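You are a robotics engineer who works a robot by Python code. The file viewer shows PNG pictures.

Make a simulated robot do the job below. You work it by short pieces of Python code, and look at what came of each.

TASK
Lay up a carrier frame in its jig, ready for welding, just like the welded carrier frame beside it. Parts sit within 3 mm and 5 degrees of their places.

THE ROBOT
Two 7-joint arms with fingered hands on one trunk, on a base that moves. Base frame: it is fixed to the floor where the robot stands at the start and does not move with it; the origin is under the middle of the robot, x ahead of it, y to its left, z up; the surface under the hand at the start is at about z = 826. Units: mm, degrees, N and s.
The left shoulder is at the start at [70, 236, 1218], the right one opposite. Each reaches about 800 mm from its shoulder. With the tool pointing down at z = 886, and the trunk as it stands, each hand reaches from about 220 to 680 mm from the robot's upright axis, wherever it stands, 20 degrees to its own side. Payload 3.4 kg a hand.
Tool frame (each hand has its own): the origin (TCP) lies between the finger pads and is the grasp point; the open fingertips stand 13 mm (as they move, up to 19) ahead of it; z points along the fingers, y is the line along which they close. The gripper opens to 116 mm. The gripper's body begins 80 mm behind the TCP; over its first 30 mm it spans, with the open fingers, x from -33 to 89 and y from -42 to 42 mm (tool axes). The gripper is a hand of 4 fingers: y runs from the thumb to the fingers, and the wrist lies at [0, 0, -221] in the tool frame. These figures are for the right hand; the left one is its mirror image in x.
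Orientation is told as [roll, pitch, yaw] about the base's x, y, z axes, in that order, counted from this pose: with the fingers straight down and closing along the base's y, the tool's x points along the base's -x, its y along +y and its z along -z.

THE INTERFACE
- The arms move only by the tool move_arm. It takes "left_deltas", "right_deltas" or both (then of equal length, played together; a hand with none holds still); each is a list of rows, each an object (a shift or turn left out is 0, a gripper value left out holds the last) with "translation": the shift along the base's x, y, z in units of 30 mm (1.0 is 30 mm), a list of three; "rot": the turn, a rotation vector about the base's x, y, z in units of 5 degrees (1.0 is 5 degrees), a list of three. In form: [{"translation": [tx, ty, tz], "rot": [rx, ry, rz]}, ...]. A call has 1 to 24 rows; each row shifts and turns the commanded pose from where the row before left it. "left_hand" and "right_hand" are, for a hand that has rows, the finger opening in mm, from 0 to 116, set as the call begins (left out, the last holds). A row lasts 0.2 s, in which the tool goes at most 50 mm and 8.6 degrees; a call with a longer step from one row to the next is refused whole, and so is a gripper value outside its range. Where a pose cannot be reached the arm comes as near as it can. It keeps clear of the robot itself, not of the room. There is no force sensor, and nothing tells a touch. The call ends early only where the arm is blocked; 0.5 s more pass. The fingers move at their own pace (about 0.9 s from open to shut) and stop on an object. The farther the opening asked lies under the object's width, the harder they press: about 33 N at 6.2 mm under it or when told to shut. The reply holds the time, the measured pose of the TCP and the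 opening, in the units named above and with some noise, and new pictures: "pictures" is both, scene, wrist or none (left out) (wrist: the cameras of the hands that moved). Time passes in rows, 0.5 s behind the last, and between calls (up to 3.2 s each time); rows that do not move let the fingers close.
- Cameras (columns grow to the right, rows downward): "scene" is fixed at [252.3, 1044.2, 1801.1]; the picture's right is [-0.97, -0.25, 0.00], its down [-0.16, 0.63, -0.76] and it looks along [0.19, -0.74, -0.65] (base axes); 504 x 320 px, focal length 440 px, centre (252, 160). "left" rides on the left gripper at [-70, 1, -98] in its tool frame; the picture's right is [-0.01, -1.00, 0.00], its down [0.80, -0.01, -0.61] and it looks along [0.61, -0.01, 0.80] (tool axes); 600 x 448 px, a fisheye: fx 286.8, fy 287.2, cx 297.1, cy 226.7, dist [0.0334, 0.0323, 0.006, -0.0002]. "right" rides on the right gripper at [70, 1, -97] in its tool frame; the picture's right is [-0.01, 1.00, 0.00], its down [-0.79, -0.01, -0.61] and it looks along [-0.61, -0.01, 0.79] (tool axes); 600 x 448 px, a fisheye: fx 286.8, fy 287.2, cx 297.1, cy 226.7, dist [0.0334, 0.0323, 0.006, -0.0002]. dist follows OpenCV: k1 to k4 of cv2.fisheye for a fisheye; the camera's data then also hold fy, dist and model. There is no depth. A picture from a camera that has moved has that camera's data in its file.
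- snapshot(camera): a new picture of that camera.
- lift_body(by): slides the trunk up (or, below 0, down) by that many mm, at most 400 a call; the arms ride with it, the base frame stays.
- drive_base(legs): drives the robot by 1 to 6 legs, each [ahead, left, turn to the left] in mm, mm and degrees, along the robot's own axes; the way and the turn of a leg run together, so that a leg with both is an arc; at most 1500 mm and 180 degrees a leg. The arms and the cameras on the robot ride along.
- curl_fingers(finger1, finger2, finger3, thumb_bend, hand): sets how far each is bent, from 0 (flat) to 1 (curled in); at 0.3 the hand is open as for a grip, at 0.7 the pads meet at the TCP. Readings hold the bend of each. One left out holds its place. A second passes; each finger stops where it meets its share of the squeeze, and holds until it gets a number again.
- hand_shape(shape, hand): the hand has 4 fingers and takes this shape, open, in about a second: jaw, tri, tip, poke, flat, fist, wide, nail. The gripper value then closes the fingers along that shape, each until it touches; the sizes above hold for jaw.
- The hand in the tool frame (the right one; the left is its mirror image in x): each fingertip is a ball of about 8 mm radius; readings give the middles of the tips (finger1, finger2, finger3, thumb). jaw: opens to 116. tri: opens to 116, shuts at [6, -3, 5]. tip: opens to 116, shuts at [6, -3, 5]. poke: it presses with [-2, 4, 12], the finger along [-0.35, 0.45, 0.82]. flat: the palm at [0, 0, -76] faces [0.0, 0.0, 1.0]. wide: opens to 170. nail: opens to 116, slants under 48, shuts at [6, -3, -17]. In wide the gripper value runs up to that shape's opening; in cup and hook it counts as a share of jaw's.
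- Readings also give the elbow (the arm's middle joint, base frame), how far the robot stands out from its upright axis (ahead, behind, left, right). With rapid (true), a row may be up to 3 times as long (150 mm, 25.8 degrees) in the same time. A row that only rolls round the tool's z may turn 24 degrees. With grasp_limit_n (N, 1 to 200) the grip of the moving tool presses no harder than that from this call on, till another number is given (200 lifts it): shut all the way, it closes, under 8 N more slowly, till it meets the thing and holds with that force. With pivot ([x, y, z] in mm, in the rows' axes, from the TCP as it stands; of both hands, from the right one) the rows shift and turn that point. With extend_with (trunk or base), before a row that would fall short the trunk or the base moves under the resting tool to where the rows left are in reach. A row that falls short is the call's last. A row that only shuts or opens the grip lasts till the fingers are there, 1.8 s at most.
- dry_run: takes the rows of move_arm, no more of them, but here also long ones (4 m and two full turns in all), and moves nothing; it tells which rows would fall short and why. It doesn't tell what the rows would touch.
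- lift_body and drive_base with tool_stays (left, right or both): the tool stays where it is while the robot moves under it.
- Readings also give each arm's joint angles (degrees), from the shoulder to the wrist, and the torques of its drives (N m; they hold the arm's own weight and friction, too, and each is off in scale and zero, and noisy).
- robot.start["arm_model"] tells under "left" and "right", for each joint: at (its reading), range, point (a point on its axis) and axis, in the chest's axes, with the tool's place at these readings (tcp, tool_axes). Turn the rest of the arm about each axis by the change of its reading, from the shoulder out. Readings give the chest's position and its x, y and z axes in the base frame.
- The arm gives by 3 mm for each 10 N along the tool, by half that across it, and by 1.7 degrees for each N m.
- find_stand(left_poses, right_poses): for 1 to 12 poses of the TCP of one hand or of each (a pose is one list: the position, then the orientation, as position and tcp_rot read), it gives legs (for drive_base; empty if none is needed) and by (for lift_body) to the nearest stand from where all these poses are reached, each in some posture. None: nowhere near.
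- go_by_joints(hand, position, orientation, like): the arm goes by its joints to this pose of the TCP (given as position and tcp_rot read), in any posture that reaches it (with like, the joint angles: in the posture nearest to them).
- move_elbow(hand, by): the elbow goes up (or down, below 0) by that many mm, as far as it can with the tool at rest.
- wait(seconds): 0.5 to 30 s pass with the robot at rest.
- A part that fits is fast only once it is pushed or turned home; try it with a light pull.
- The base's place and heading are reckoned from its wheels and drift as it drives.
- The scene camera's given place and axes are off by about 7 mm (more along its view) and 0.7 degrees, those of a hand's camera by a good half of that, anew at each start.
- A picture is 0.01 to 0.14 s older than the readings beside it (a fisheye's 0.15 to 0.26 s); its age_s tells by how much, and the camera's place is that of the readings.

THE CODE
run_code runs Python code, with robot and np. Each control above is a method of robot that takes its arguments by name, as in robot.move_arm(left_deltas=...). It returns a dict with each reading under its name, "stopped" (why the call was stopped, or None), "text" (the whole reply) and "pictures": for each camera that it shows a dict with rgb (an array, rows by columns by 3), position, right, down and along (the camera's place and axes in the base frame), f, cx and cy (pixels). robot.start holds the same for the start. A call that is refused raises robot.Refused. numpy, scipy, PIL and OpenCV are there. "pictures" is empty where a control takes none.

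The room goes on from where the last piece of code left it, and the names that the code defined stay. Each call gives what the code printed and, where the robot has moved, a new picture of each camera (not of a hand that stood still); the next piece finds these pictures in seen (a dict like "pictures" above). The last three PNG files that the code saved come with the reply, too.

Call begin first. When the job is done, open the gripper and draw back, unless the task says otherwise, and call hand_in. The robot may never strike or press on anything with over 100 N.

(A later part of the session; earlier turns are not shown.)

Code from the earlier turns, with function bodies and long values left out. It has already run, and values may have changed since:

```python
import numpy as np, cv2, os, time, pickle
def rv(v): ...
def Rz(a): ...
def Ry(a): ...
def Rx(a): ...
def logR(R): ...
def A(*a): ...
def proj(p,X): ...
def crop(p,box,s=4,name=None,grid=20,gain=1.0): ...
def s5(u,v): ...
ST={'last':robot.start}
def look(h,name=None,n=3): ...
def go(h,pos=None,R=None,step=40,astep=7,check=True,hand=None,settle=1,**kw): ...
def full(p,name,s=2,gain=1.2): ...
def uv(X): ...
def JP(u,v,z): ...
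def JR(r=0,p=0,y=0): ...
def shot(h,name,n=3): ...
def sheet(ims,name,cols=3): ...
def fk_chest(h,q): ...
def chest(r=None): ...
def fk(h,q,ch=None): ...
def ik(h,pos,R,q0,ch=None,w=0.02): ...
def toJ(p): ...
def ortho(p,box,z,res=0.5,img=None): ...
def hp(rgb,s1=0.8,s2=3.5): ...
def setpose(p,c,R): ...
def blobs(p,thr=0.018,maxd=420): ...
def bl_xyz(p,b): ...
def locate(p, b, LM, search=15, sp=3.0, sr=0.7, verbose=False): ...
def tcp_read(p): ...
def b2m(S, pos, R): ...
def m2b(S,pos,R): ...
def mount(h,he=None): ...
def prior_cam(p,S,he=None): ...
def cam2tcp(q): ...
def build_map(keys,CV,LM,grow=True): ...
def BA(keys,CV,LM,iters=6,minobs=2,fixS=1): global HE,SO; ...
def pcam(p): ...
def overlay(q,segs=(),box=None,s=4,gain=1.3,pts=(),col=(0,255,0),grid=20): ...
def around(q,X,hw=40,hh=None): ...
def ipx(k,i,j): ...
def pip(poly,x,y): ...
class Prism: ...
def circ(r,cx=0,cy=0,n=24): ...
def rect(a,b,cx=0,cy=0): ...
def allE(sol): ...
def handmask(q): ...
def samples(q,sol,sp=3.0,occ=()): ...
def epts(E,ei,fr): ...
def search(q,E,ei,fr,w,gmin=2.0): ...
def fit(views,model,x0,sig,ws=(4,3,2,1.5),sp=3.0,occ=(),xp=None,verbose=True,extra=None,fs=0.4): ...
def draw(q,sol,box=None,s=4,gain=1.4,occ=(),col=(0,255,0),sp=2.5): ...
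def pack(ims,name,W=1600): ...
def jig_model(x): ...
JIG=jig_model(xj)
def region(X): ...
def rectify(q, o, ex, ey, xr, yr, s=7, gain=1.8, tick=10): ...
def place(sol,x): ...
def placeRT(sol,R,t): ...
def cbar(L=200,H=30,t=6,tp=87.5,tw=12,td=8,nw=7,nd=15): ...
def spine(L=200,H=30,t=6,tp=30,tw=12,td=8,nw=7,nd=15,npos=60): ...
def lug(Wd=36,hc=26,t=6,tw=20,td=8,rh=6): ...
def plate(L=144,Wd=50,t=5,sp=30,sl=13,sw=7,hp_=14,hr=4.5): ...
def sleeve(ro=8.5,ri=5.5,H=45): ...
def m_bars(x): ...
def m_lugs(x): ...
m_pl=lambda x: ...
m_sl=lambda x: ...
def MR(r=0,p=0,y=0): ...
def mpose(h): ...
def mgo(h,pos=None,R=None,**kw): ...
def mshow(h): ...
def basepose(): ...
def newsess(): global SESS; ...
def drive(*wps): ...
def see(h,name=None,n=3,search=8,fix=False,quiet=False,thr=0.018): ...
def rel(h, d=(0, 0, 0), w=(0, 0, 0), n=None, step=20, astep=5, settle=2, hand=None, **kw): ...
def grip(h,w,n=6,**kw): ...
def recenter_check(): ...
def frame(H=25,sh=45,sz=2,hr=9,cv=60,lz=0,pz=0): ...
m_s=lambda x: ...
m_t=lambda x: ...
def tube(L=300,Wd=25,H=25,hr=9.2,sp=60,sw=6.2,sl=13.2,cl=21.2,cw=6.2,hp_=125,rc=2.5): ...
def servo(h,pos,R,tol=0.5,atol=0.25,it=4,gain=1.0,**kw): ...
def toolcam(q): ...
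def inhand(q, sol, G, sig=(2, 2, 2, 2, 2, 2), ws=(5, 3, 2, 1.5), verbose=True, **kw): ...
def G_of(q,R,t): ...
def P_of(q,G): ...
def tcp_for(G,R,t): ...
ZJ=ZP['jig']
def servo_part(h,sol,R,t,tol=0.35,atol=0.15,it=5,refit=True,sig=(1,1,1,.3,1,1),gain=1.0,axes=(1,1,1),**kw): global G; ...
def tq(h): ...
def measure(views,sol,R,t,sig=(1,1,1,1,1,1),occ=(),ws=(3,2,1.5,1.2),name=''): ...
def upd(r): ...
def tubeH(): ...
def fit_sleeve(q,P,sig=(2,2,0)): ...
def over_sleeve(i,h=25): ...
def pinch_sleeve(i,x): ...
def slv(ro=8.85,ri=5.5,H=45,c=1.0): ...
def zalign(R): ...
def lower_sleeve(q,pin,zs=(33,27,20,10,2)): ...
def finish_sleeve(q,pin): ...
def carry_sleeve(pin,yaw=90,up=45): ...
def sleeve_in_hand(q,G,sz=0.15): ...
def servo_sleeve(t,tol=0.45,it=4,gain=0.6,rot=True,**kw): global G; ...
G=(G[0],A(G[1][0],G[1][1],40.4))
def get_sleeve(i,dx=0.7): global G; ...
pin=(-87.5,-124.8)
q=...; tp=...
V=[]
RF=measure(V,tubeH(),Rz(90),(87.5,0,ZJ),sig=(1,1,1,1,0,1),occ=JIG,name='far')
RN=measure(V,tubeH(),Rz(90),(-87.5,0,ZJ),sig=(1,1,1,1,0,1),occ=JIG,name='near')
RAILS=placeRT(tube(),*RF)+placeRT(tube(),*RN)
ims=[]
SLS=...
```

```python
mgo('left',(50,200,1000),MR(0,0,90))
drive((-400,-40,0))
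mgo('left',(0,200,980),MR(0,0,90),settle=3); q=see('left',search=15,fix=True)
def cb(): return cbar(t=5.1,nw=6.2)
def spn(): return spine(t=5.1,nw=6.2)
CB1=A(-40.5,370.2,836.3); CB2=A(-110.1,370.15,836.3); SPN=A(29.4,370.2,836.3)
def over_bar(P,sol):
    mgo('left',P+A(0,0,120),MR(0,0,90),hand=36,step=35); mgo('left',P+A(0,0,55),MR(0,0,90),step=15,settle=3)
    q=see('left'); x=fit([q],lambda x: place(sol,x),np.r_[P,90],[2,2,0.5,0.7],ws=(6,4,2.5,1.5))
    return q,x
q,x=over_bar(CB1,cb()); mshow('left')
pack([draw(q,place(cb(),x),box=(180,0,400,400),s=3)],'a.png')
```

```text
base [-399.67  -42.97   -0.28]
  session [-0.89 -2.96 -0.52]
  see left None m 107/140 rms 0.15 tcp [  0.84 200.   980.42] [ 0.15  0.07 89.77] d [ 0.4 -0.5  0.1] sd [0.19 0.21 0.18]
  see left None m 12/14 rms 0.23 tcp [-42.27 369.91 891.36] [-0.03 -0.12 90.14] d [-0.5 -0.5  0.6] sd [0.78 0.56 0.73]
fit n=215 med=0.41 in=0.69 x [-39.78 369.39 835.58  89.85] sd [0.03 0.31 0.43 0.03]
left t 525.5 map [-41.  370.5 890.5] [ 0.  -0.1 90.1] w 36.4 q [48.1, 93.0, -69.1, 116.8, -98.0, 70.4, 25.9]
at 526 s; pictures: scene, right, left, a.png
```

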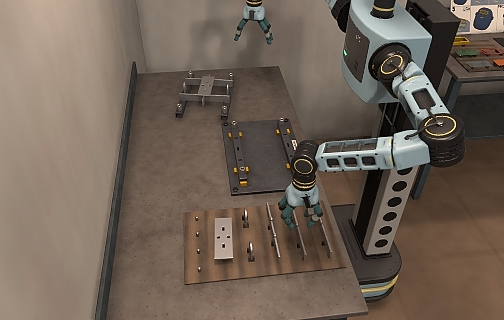

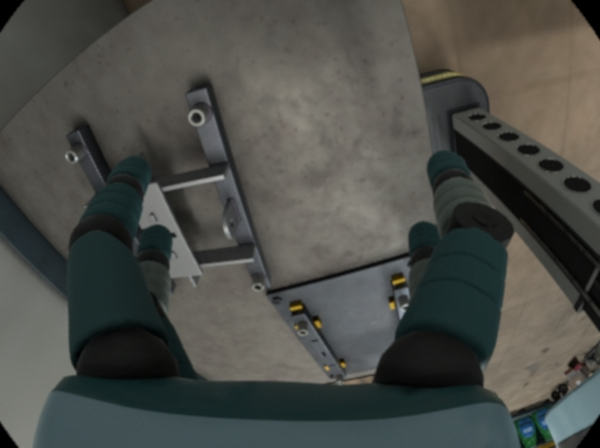

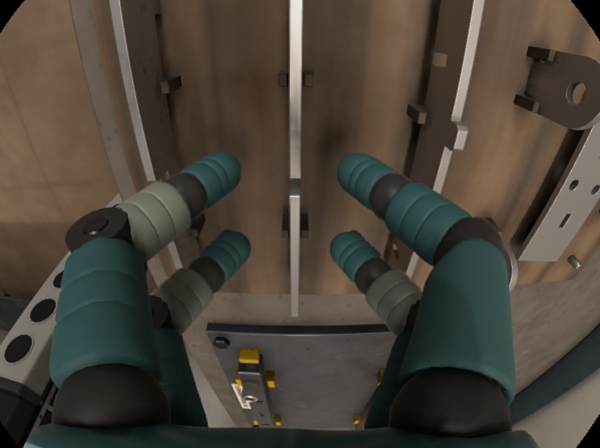

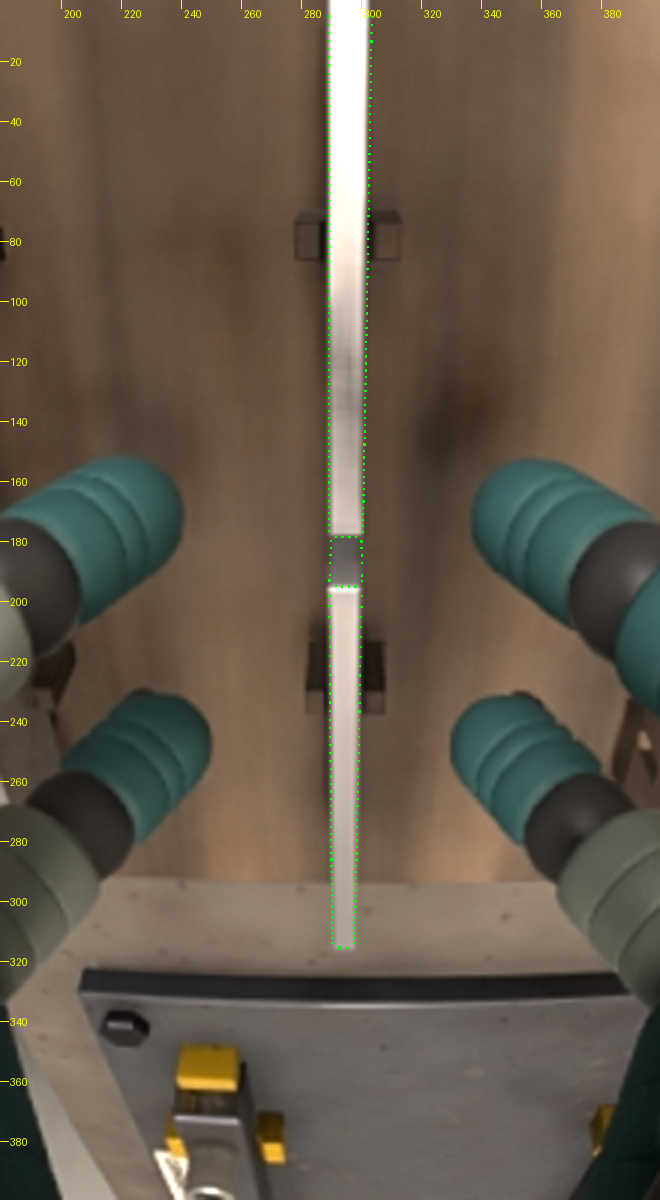

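```python
print(ST['last']['left_elbow'])
def take_bar(x,sol,hz=18.5,dv=0):
    global G
    q=see('left',n=2,quiet=True); x=fit([q],lambda x: place(sol,x),x,[2,2,0.3,0.7],ws=(6,4,2.5,1.5),verbose=False)
    e=x[:3]+A(0,dv,hz)-q['T']; rel('left',e,logR(MR(0,0,x[3])@q['TR'].T),step=8,settle=3)
    for k in range(4):
        q=see('left',n=2,quiet=True); x=fit([q],lambda x: place(sol,x),x,[2,2,0.3,0.7],ws=(6,4,2.5,1.5),verbose=False); e=x[:3]+A(0,dv,hz)-q['T']; w=logR(MR(0,0,x[3])@q['TR'].T)
        print('  m',q['nm'],ST['fit'],x,'err',e,w)
        if abs(e[0])<0.5 and abs(e).max()<1.2 and abs(w).max()<0.4: break
        if k<3: rel('left',e*0.65,w*0.65,settle=3)
    assert abs(e).max()<2 and ST['fit'][0]>60
    G=G_of(q,Rz(x[3]),x[:3]); print('  G',G[1]); grip('left',0,n=8,grasp_limit_n=200); q1=see('left',quiet=True,n=2); G=inhand(q1,sol,G,sig=(1,1,0.5,1.5,0.7,1))
    rel('left',(0,0,25),step=4,settle=2); q2=see('left',quiet=True,n=2); G=inhand(q2,sol,G,sig=(1,1,0.5,1.5,0.7,1))
    pack([draw(toolcam(k),placeRT(sol,*G),box=(220,0,360,400),s=3) for k in (q1,q2)],'c.png')
    return q2
q=take_bar(x,cb())
```

```text
[28.3, 198.1, 1216.1]
  NOT located 4 4
  m 0 (306, 0.3476496129265646, 0.8398692810457516) [-40.8  367.55 835.01  90.08] err [-2.68 -2.33 -2.73] [-0.01 -0.22  0.54]
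  NOT located 8 6
  m 0 (223, 0.291036784585199, 0.7309417040358744) [-39.66 368.83 834.7   89.71] err [ 0.21 -0.3   0.18] [ 0.1   0.27 -0.34]
  G [ 0.27 -0.12 18.32]
  grip left 6.3 [[-19.0, 8.1, 2.5], [19.3, 8.2, 3.5], [17.9, -6.2, 2.2], [-17.5, -5.8, 2.8]]
  NOT located 3 None
  inhand n=132 med=0.58 in=0.56 t [ 0.9   0.12 18.16] dw [0.45 0.63 0.21] sd [0.43 0.61 0.41 1.17 0.21 0.04]
  NOT located 6 5
  inhand n=126 med=0.51 in=0.62 t [ 1.02 -0.   18.21] dw [ 0.02 -0.01 -0.16] sd [0.45 0.61 0.43 1.17 0.22 0.04]
at 534 s; pictures: scene, left, c.png
```

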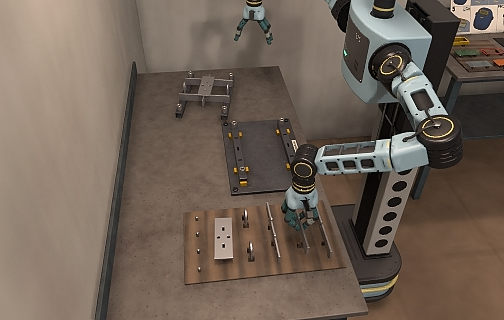

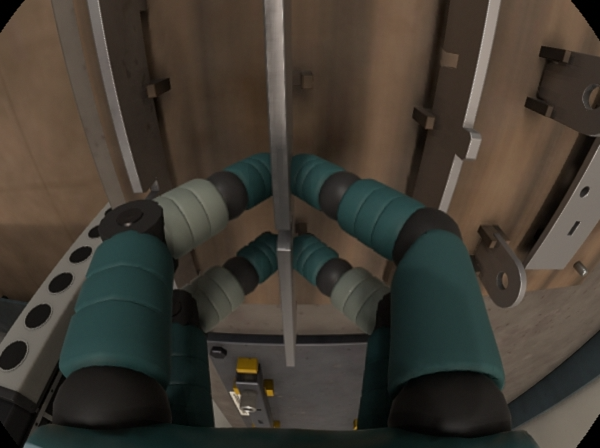

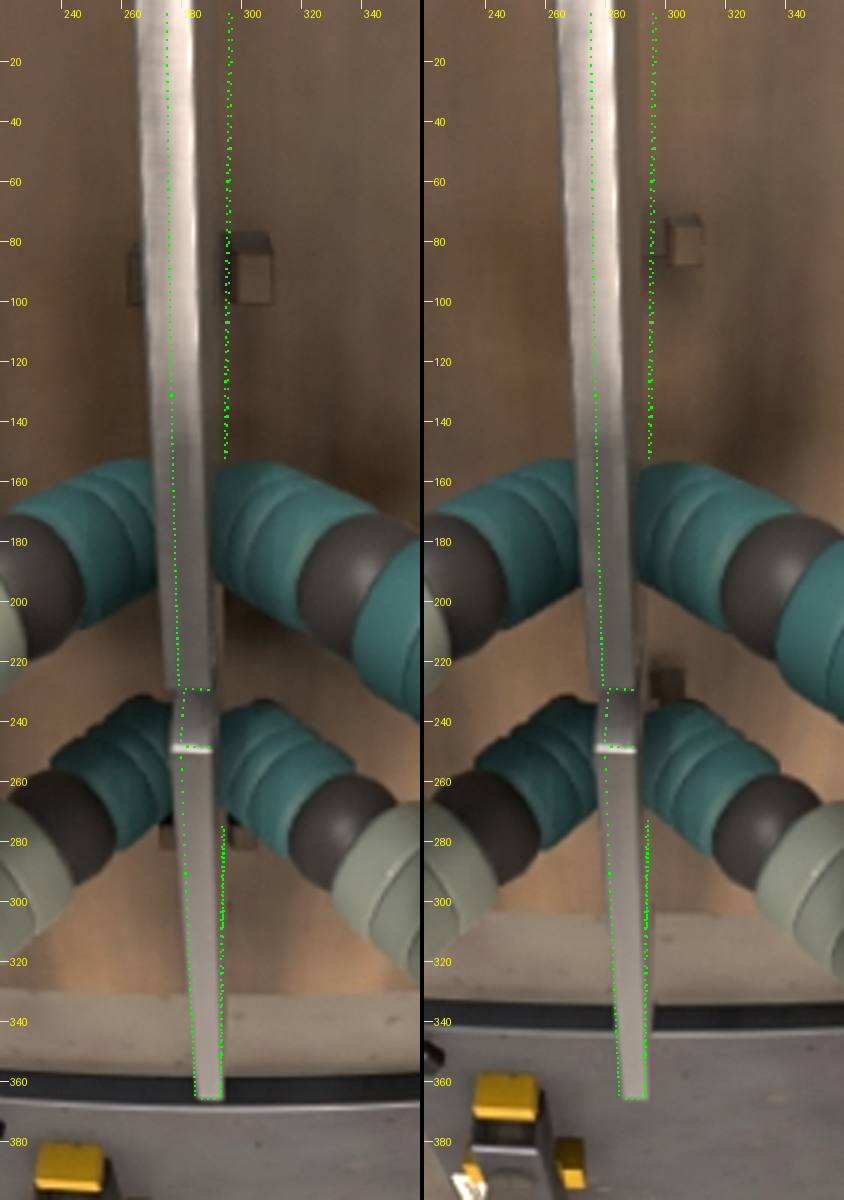

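```python
def bar_in_hand(q,sol,G,rolls=(-6,-3,0,3,6),dys=(-1.5,0,1.5),verbose=True,sig=(1,1,0.4,2.5,0.5,1)):
    res=[]
    for a in rolls:
        for dy in dys:
            c=G[1]+G[0][:,2]*13.5; R=Rx(a)@G[0]; t=c-R[:,2]*13.5+A(0,dy,0)
            G2=inhand(q,sol,(R,t),sig=sig,ws=(4,2.5,1.5),verbose=False); res.append((ST['fit'][0]*ST['fit'][2],G2,ST['fit'],ST['sd']))
    res.sort(key=lambda r:-r[0]); ST['fit']=res[0][2]
    if verbose:
        for r in res[:4]: print('  ',np.round(r[2],2),r[1][1],'rot',logR(r[1][0]@Ry(180)),r[3][[1,3]])
    return res[0][1]
G=bar_in_hand(q,cb(),G)
pack([draw(toolcam(q),placeRT(cb(),*G),box=(240,0,320,190),s=6,gain=2),draw(toolcam(q),placeRT(cb(),*G),box=(250,190,330,380),s=6,gain=2)],'a.png')
```

```text
[274.     0.34   0.77] [ 1.49  0.41 18.79] rot [ 2.39  0.76 -0.91] [0.06 0.12]
   [274.     0.32   0.76] [ 1.36  0.38 18.66] rot [ 2.47  0.71 -0.93] [0.06 0.12]
   [274.     0.39   0.68] [ 1.71  0.44 19.  ] rot [ 2.29  0.86 -0.87] [0.06 0.12]
   [220.     0.3    0.78] [ 1.26  0.74 18.58] rot [ 1.7   0.71 -0.56] [0.07 0.14]
at 534 s; pictures: a.png
```

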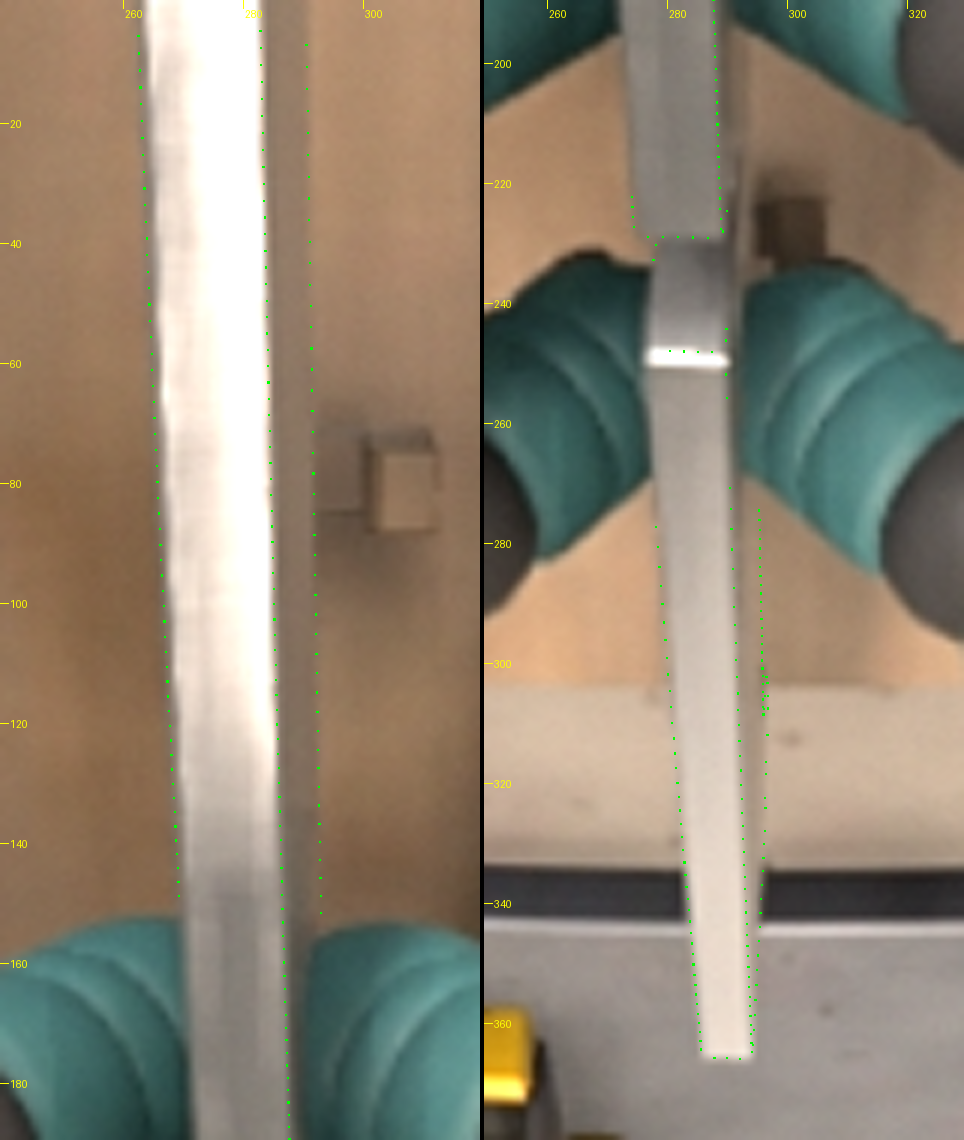

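```python
ZR=ZJ+25
def carry(R,t,h=70,via=None):
    Tt,Rt=tcp_for(G,R,t); p,_=mpose('left')
    mgo('left',A(p[0],p[1],max(p[2],Tt[2]+h)),step=15,settle=0)
    mgo('left',Tt+A(0,0,h),Rt,step=20,astep=6,settle=1)
    return Tt,Rt
tb=A(0.05,60.4,ZR)
Tt,Rt=carry(np.eye(3),tb+A(0,0,14))
mgo('right',(0,-200,1000),MR(0,0,90)); mgo('right',(0,-85,930),MR(0,-15,90),step=20,settle=2)
mgo('left',Tt+A(0,0,3),Rt,step=15,settle=3)
q=see('left'); G=bar_in_hand(q,cb(),G,rolls=(-2,0,2),dys=(-1,0,1)); Rp,tp=P_of(q,G); print(tp,logR(Rp)); qr=see('right')
pack([draw(q,placeRT(cb(),Rp,tp)+RAILS,box=(200,0,400,400),s=2.5,gain=1.7),draw(qr,placeRT(cb(),Rp,tp)+RAILS,box=(170,170,430,340),s=4,gain=1.7)],'a.png')
```

```text
see left None m 58/94 rms 0.17 tcp [  1.    60.94 892.7 ] [ 2.4  -0.82 -0.95] d [ 0.4  0.6 -0.6] sd [0.22 0.11 0.07]
   [336.     0.22   0.93] [ 2.34  0.32 19.53] rot [ 2.42  1.42 -0.84] [0.04 0.08]
   [336.     0.22   0.92] [ 2.3   0.32 19.48] rot [ 2.43  1.39 -0.85] [0.04 0.08]
   [335.     0.22   0.93] [ 2.28  0.31 19.47] rot [ 2.43  1.38 -0.85] [0.04 0.08]
   [336.     0.22   0.92] [ 2.28  0.31 19.46] rot [ 2.43  1.38 -0.85] [0.04 0.08]
[ -1.05  62.11 873.17] [-0.02  0.58 -0.08]
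  see right None m 61/150 rms 0.20 tcp [  0.21 -84.43 930.9 ] [  0.17 -15.24  89.98] d [ 1.  -0.9 -0.9] sd [0.15 0.19 0.2 ]
at 547 s; pictures: scene, right, left, a.png
```

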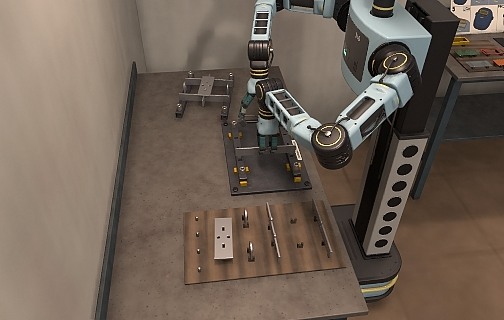

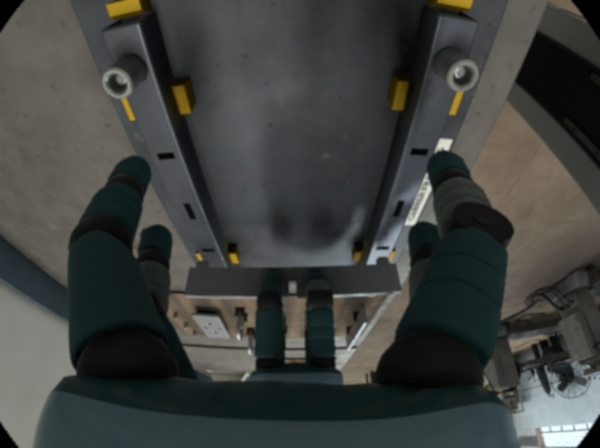

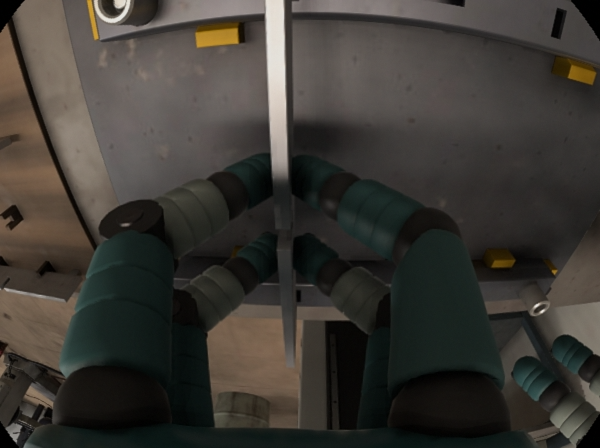

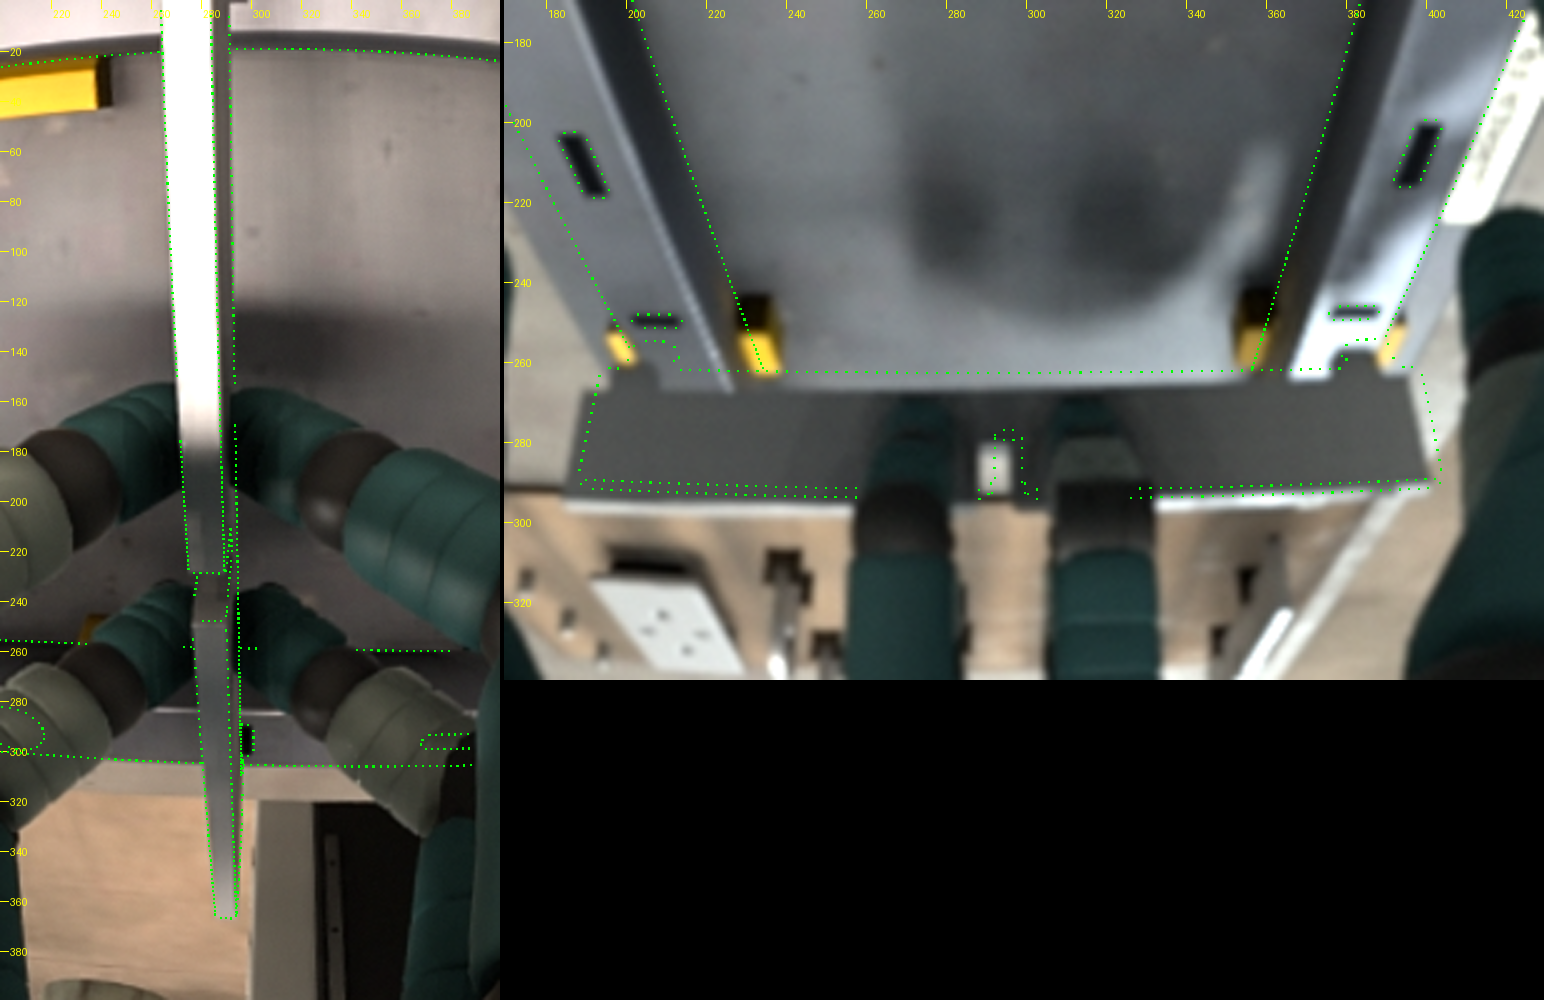

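```python
def fit2(views,solf,R,t,sig=(2,1,2,1,1,0.5),ws=(5,3,2,1.5),occ=(),th=5.1,verbose=True):
    x=fit(views,lambda x: placeRT(solf(x[6]),rv(x[3:6])@R,x[:3]),np.r_[t,0,0,0,th],list(sig)+[0.3],ws=ws,occ=occ,verbose=False)
    Rp=rv(x[3:6])@R
    if verbose: print('  fit2 n=%d med=%.2f in=%.2f'%ST['fit'],x[:3],'dw',x[3:6],'t',x[6].round(2),'sd',ST['sd'][:6])
    return Rp,x[:3].copy()
cbf=lambda t: cbar(t=t,nw=6.2)
Rp2,tp2=fit2([q,qr],cbf,Ry(-1.2)@Rp,tp+A(2.5,0,2.5)); print(logR(Rp2)); Rp2,tp2=fit2([q,qr],cbf,Rp2,tp2,ws=(3,2,1.5)); print(logR(Rp2))
G=G_of(q,Rp2,tp2); print(G[1],logR(G[0]@Ry(180)))
pack([draw(q,placeRT(cb(),Rp2,tp2)+RAILS,box=(240,0,340,400),s=3,gain=1.7),draw(qr,placeRT(cb(),Rp2,tp2)+RAILS,box=(170,220,430,320),s=5,gain=1.7)],'a.png',1700)
```

```text
fit2 n=556 med=0.22 in=0.85 [  2.8   61.65 877.47] dw [ 0.09 -0.03 -0.14] t 4.66 sd [0.1  0.04 0.09 0.08 0.09 0.02]
[ 0.06 -0.65 -0.22]
  fit2 n=556 med=0.22 in=0.85 [  2.8   61.65 877.47] dw [-0. -0. -0.] t 4.66 sd [0.1  0.04 0.09 0.08 0.09 0.02]
[ 0.06 -0.65 -0.22]
[-1.57  0.1  15.27] [ 2.32  0.19 -0.73]
at 547 s; pictures: a.png
```

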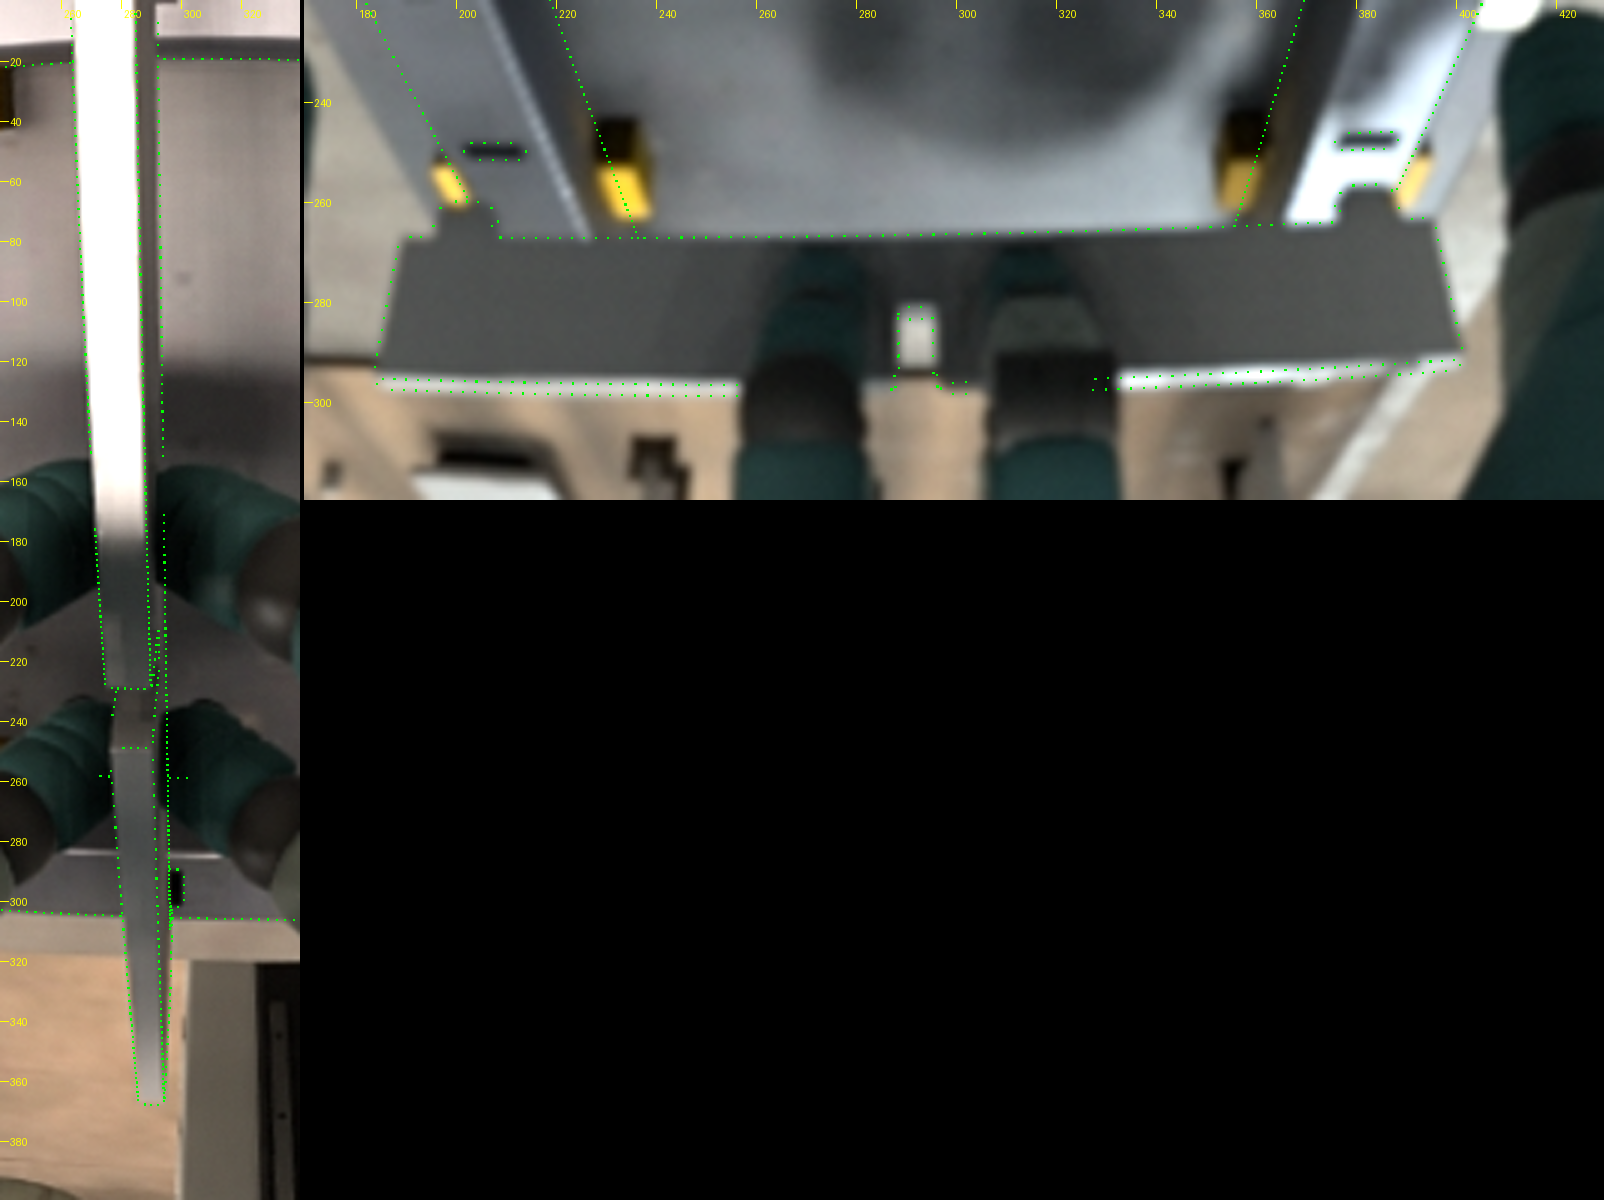

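```python
def pose2(solf,occ=(),ws=(3,2,1.5),sig=(1,1,1,1,0.7,0.5),n=2):
    global G
    q=see('left',n=n,quiet=True); qr=see('right',n=n,quiet=True,search=0) if False else obs_right(n)
    Rp,tp=fit2([q,qr],solf,*P_of(q,G),sig=sig,ws=ws,occ=occ,th=4.7,verbose=False); G=G_of(q,Rp,tp); ST['qq']=(q,qr); return q,qr,Rp,tp
def obs_right(n=2): return see('right',n=n,quiet=True)
def servo2(solf,R,t,ref=(0,0,-8),tol=(0.4,0.2,0.6),atol=(0.6,0.25,0.1),it=6,gain=0.6,occ=(),**kw):
    ref=A(*ref); t=A(*t)
    for i in range(it+1):
        q,qr,Rp,tp=pose2(solf,occ,**kw); e=(t+R@ref)-(tp+Rp@ref); w=logR(R@Rp.T)
        print('  s2 m%d/%d'%(q['nm'],qr['nm']),'fit %d %.2f %.2f'%ST['fit'],'z %.2f'%(tp[2]-ZR),'err',e,w,'G',G[1],'tq',tq('left')[[0,1,3,4,5]])
        if ((abs(e)<tol).all() and (abs(w)<atol).all()) or i==it: break
        g=np.where(abs(e)>1.5,0.9,gain); w2=w*np.where(abs(w)>0.5,0.9,gain)*(abs(w)>A(*atol)*0.6); pr=tp+Rp@ref
        rel('left',pr+e*g+rv(w2)@(q['T']-pr)-q['T'],w2,settle=3)
    return q,qr,Rp,tp
q,qr,Rp,tp=servo2(cbf,np.eye(3),tb+A(0,0,10))
pack([draw(q,placeRT(cb(),Rp,tp)+RAILS,box=(240,0,340,400),s=3,gain=1.7),draw(qr,placeRT(cb(),Rp,tp)+RAILS,box=(170,220,430,320),s=5,gain=1.7)],'a.png',1700)
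```

```text
s2 m55/60 fit 560 0.23 0.85 z 19.73 err [-2.8  -1.27 -9.73] [-0.06  0.65  0.23] G [-1.56  0.1  15.23] tq [10.86 -0.15  2.32 -0.11 -0.01]
  s2 m48/61 fit 549 0.23 0.84 z 10.86 err [-1.31 -0.62 -0.86] [-0.13  0.06  0.25] G [-1.4   0.11 15.42] tq [10.79 -0.18  2.41 -0.09 -0.03]
  s2 m52/63 fit 549 0.23 0.85 z 10.14 err [-0.24  0.26 -0.14] [-0.13  0.03  0.23] G [-1.44  0.11 15.25] tq [10.92  0.14  2.71 -0.05  0.04]
  s2 m50/60 fit 546 0.24 0.86 z 10.70 err [-0.31  0.76 -0.7 ] [-0.13 -0.02 -0.29] G [-1.5   0.11 15.24] tq [10.65  0.79  2.59 -0.07 -0.07]
  s2 m51/58 fit 545 0.21 0.85 z 10.07 err [-0.58 -0.56 -0.07] [-0.1  -0.   -0.25] G [-1.5   0.11 15.41] tq [11.16  0.84  2.72 -0.06 -0.01]
  s2 m49/60 fit 552 0.25 0.85 z 9.82 err [0.46 0.04 0.18] [-0.12 -0.09  0.24] G [-1.51  0.11 15.32] tq [10.93 -0.11  2.81 -0.05  0.01]
  s2 m48/59 fit 547 0.24 0.81 z 10.58 err [-0.59  1.   -0.58] [-0.06 -0.17  0.18] G [-1.64  0.13 15.32] tq [11.08  0.05  2.62 -0.07  0.01]
at 553 s; pictures: scene, left, a.png
```

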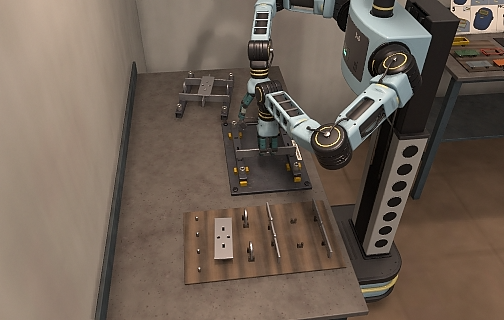

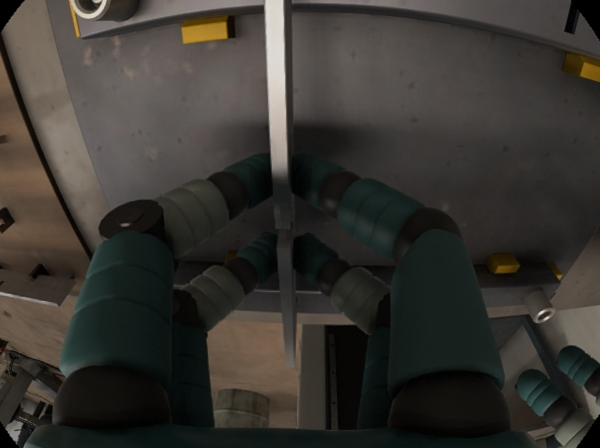

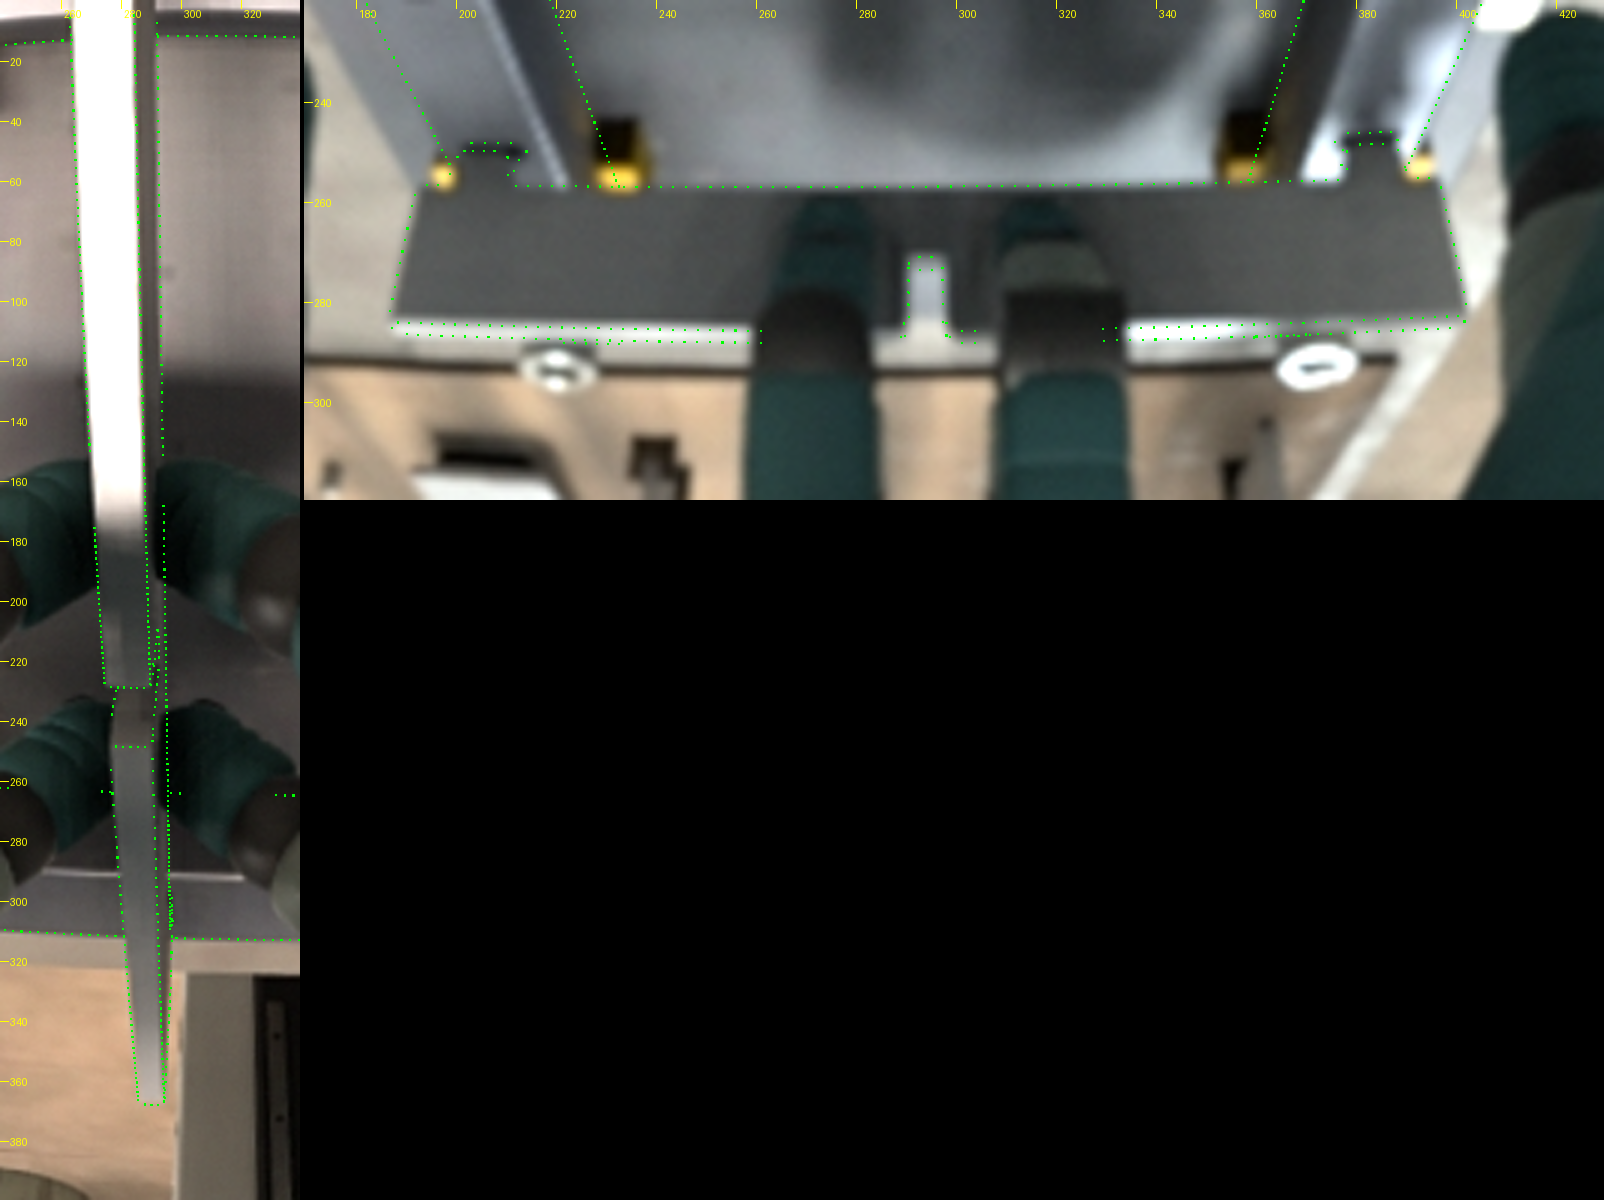

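```python
def state(solf,R,t,ref=(0,0,-8),half=87.5,occ=(),**kw):
    q,qr,Rp,tp=pose2(solf,occ,**kw); ref=A(*ref); e=(A(*t)+R@ref)-(tp+Rp@ref); w=logR(R@Rp.T)
    E=[(A(*t)+R@(ref+A(s*half,0,0)))-(tp+Rp@(ref+A(s*half,0,0))) for s in (-1,1)]
    print('  fit %d %.2f %.2f'%ST['fit'],'e',e,'w',w,'ends',E[0][1:] if abs(R[0,0])>.7 else E[0][::2],E[1][1:] if abs(R[0,0])>.7 else E[1][::2],'G',G[1],'tcpz %.2f'%q['T'][2],'tq',tq('left')[[0,1,3,4,5]])
    return e,w
e,w=state(cbf,np.eye(3),tb)
for k in range(4):
    rel('left',(0.4*e[0],0.4*e[1],-0.8),settle=3); e,w=state(cbf,np.eye(3),tb)
    if -e[2]<8.8: break
```

```text
fit 549 0.23 0.80 e [ -0.69   1.01 -10.63] w [-0.06 -0.15  0.19] ends [  0.72 -10.86] [  1.3  -10.39] G [-1.72  0.13 15.28] tcpz 883.66 tq [11.08  0.05  2.62 -0.07  0.01]
  fit 549 0.24 0.84 e [  0.02  -0.25 -10.22] w [-0.04 -0.12  0.2 ] ends [ -0.54 -10.39] [  0.05 -10.04] G [-1.62  0.12 15.34] tcpz 883.31 tq [11.18 -0.06  2.65 -0.05 -0.01]
  fit 541 0.24 0.84 e [-0.08  0.8  -8.74] w [-0.05 -0.15  0.19] ends [ 0.51 -8.96] [ 1.1  -8.52] G [-1.66  0.12 15.31] tcpz 881.81 tq [10.74  0.68  2.75 -0.11 -0.1 ]
at 555 s; pictures: scene
```

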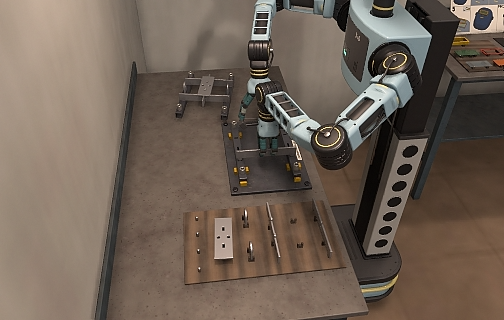

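```python
rel('left',(0,0.15,-0.3),settle=3); e,w=state(cbf,np.eye(3),tb)
if abs(e[1])<0.45:
    rel('left',(0,0.15,-2.0),step=1,settle=3); e,w=state(cbf,np.eye(3),tb)
q,qr=ST['qq']; Rp,tp=P_of(q,G)
pack([draw(q,placeRT(cb(),Rp,tp)+RAILS,box=(240,0,340,400),s=2,gain=1.7),crop(qr,(170,220,430,320),5,gain=1.7)],'a.png',1700)
```

```text
fit 535 0.25 0.83 e [-0.1   0.56 -8.75] w [-0.06 -0.17  0.19] ends [ 0.27 -9.01] [ 0.84 -8.49] G [-1.57  0.11 15.03] tcpz 881.53 tq [10.97  0.44  2.95 -0.05 -0.01]
at 556 s; pictures: scene, a.png
```

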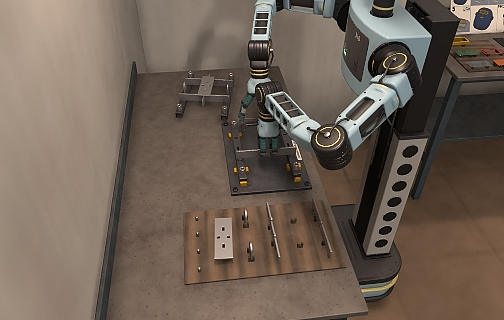

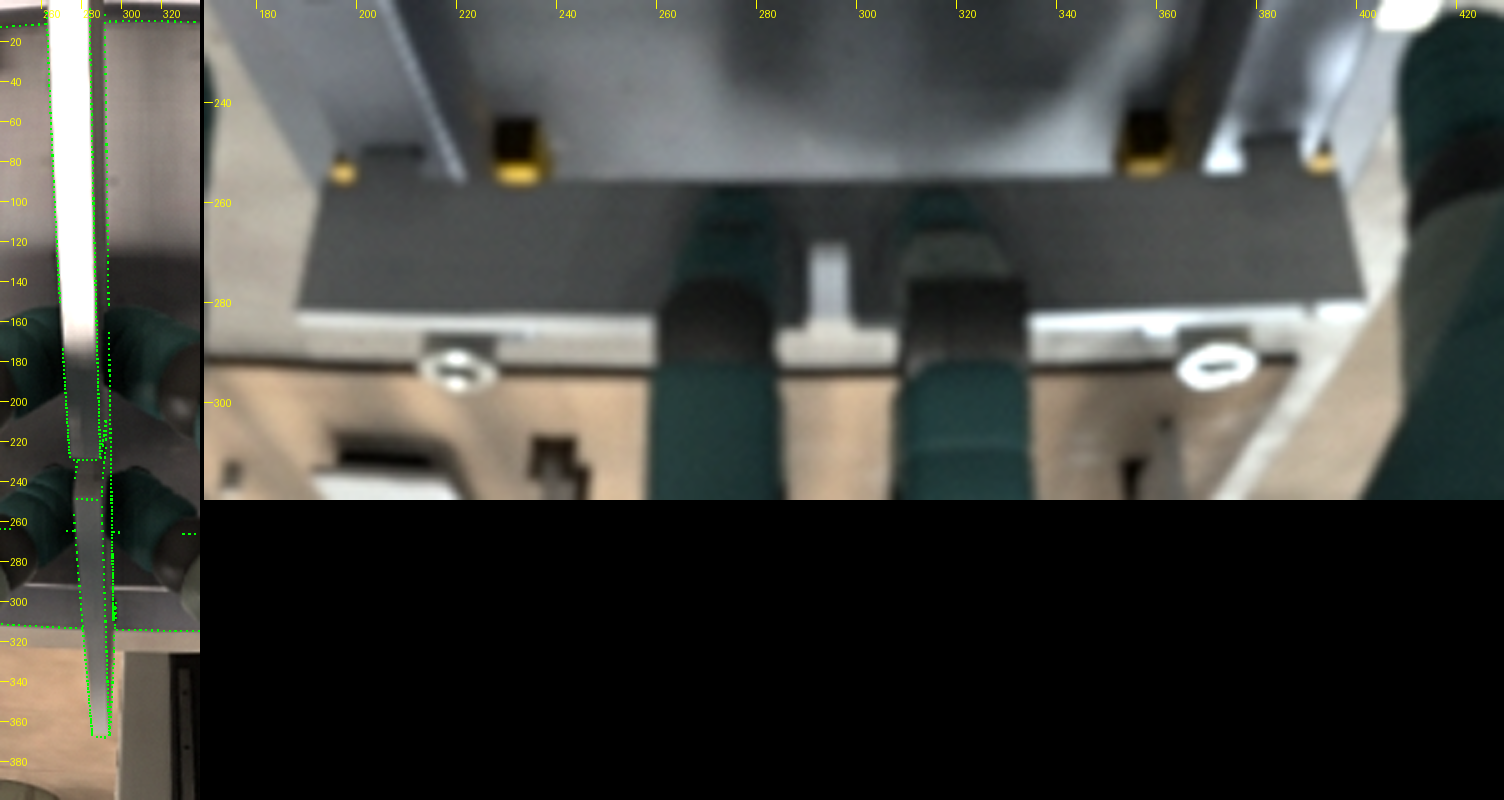

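```python
rel('left',(0,0.35,-0.2),settle=3); e,w=state(cbf,np.eye(3),tb)
rel('left',(0,0.4*e[1],-1.5),step=0.8,settle=3); e,w=state(cbf,np.eye(3),tb)
```

```text
fit 555 0.23 0.81 e [ 0.59  0.07 -8.94] w [-0.05 -0.18  0.17] ends [-0.19 -9.22] [ 0.33 -8.66] G [-1.65  0.13 15.27] tcpz 881.96 tq [10.73  0.83  2.69 -0.11 -0.09]
  fit 538 0.23 0.85 e [ 0.51 -0.15 -7.75] w [-0.05 -0.49  0.17] ends [-0.42 -8.49] [ 0.11 -7.  ] G [-1.67  0.12 15.2 ] tcpz 880.70 tq [10.18  0.78  2.81 -0.21 -0.06]
at 558 s; pictures: scene
```

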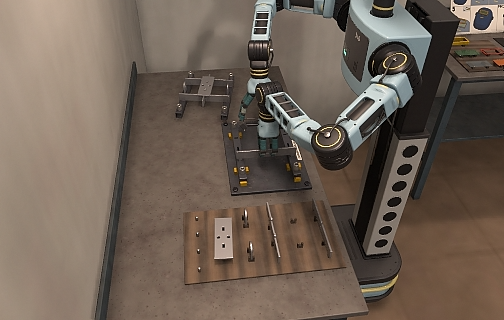

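```python
rel('left',(0,-0.3,-0.3),(0,0,0.2),settle=3); e,w=state(cbf,np.eye(3),tb)
rel('left',(0.2,0,-1.0),step=0.8,settle=3); e,w=state(cbf,np.eye(3),tb)
```

```text
fit 540 0.23 0.83 e [ 0.49 -0.21 -7.93] w [ 0.   -0.49  0.13] ends [-0.42 -8.68] [-0.01 -7.17] G [-1.56  0.11 15.21] tcpz 880.89 tq [10.66  0.51  2.63 -0.19  0.01]
  fit 526 0.25 0.84 e [ 0.75  0.36 -6.08] w [-0.02 -0.92  0.19] ends [ 0.07 -7.48] [ 0.65 -4.67] G [-1.36 -0.03 15.27] tcpz 879.11 tq [10.57  0.84  3.03 -0.08 -0.06]
at 560 s; pictures: scene
```

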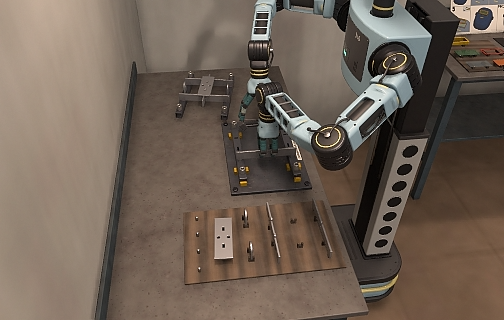

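```python
rel('left',(0.6,0.1,-0.8),settle=3); e,w=state(cbf,np.eye(3),tb)
for k in range(4):
    if -e[2]<0.7 or abs(w[1])>1.3: break
    rel('left',(0.4*e[0],0.3*e[1],max(-1.8,e[2])),(0,0.3*w[1],0),step=1,settle=3); e,w=state(cbf,np.eye(3),tb)
q,qr=ST['qq']; Rp,tp=P_of(q,G)
pack([crop(qr,(170,220,430,320),5,gain=1.7)],'a.png',1700)
```

```text
fit 537 0.24 0.83 e [ 0.11  0.   -5.88] w [-0.01 -0.14 -0.01] ends [ 0.01 -6.1 ] [-0.01 -5.67] G [-1.46 -0.04 15.37] tcpz 879.00 tq [10.92  0.65  2.81 -0.08  0.01]
  fit 526 0.26 0.85 e [-0.64 -0.27 -3.68] w [ 0.02 -0.01  0.03] ends [-0.32 -3.69] [-0.23 -3.67] G [-1.38 -0.04 15.63] tcpz 877.06 tq [10.99  0.78  2.7  -0.13 -0.01]
  fit 524 0.28 0.88 e [-0.74 -0.33 -1.37] w [0.06 0.02 0.01] ends [-0.35 -1.35] [-0.31 -1.39] G [-1.5  -0.05 15.37] tcpz 874.49 tq [11.05  0.7   2.8  -0.14  0.02]
  fit 523 0.26 0.84 e [-0.68  0.67 -0.26] w [-0.04 -0.09  0.03] ends [ 0.63 -0.4 ] [ 0.71 -0.12] G [-1.51 -0.02 15.38] tcpz 873.39 tq [10.74 -0.22  2.76 -0.01 -0.1 ]
at 564 s; pictures: scene, left, a.png
```

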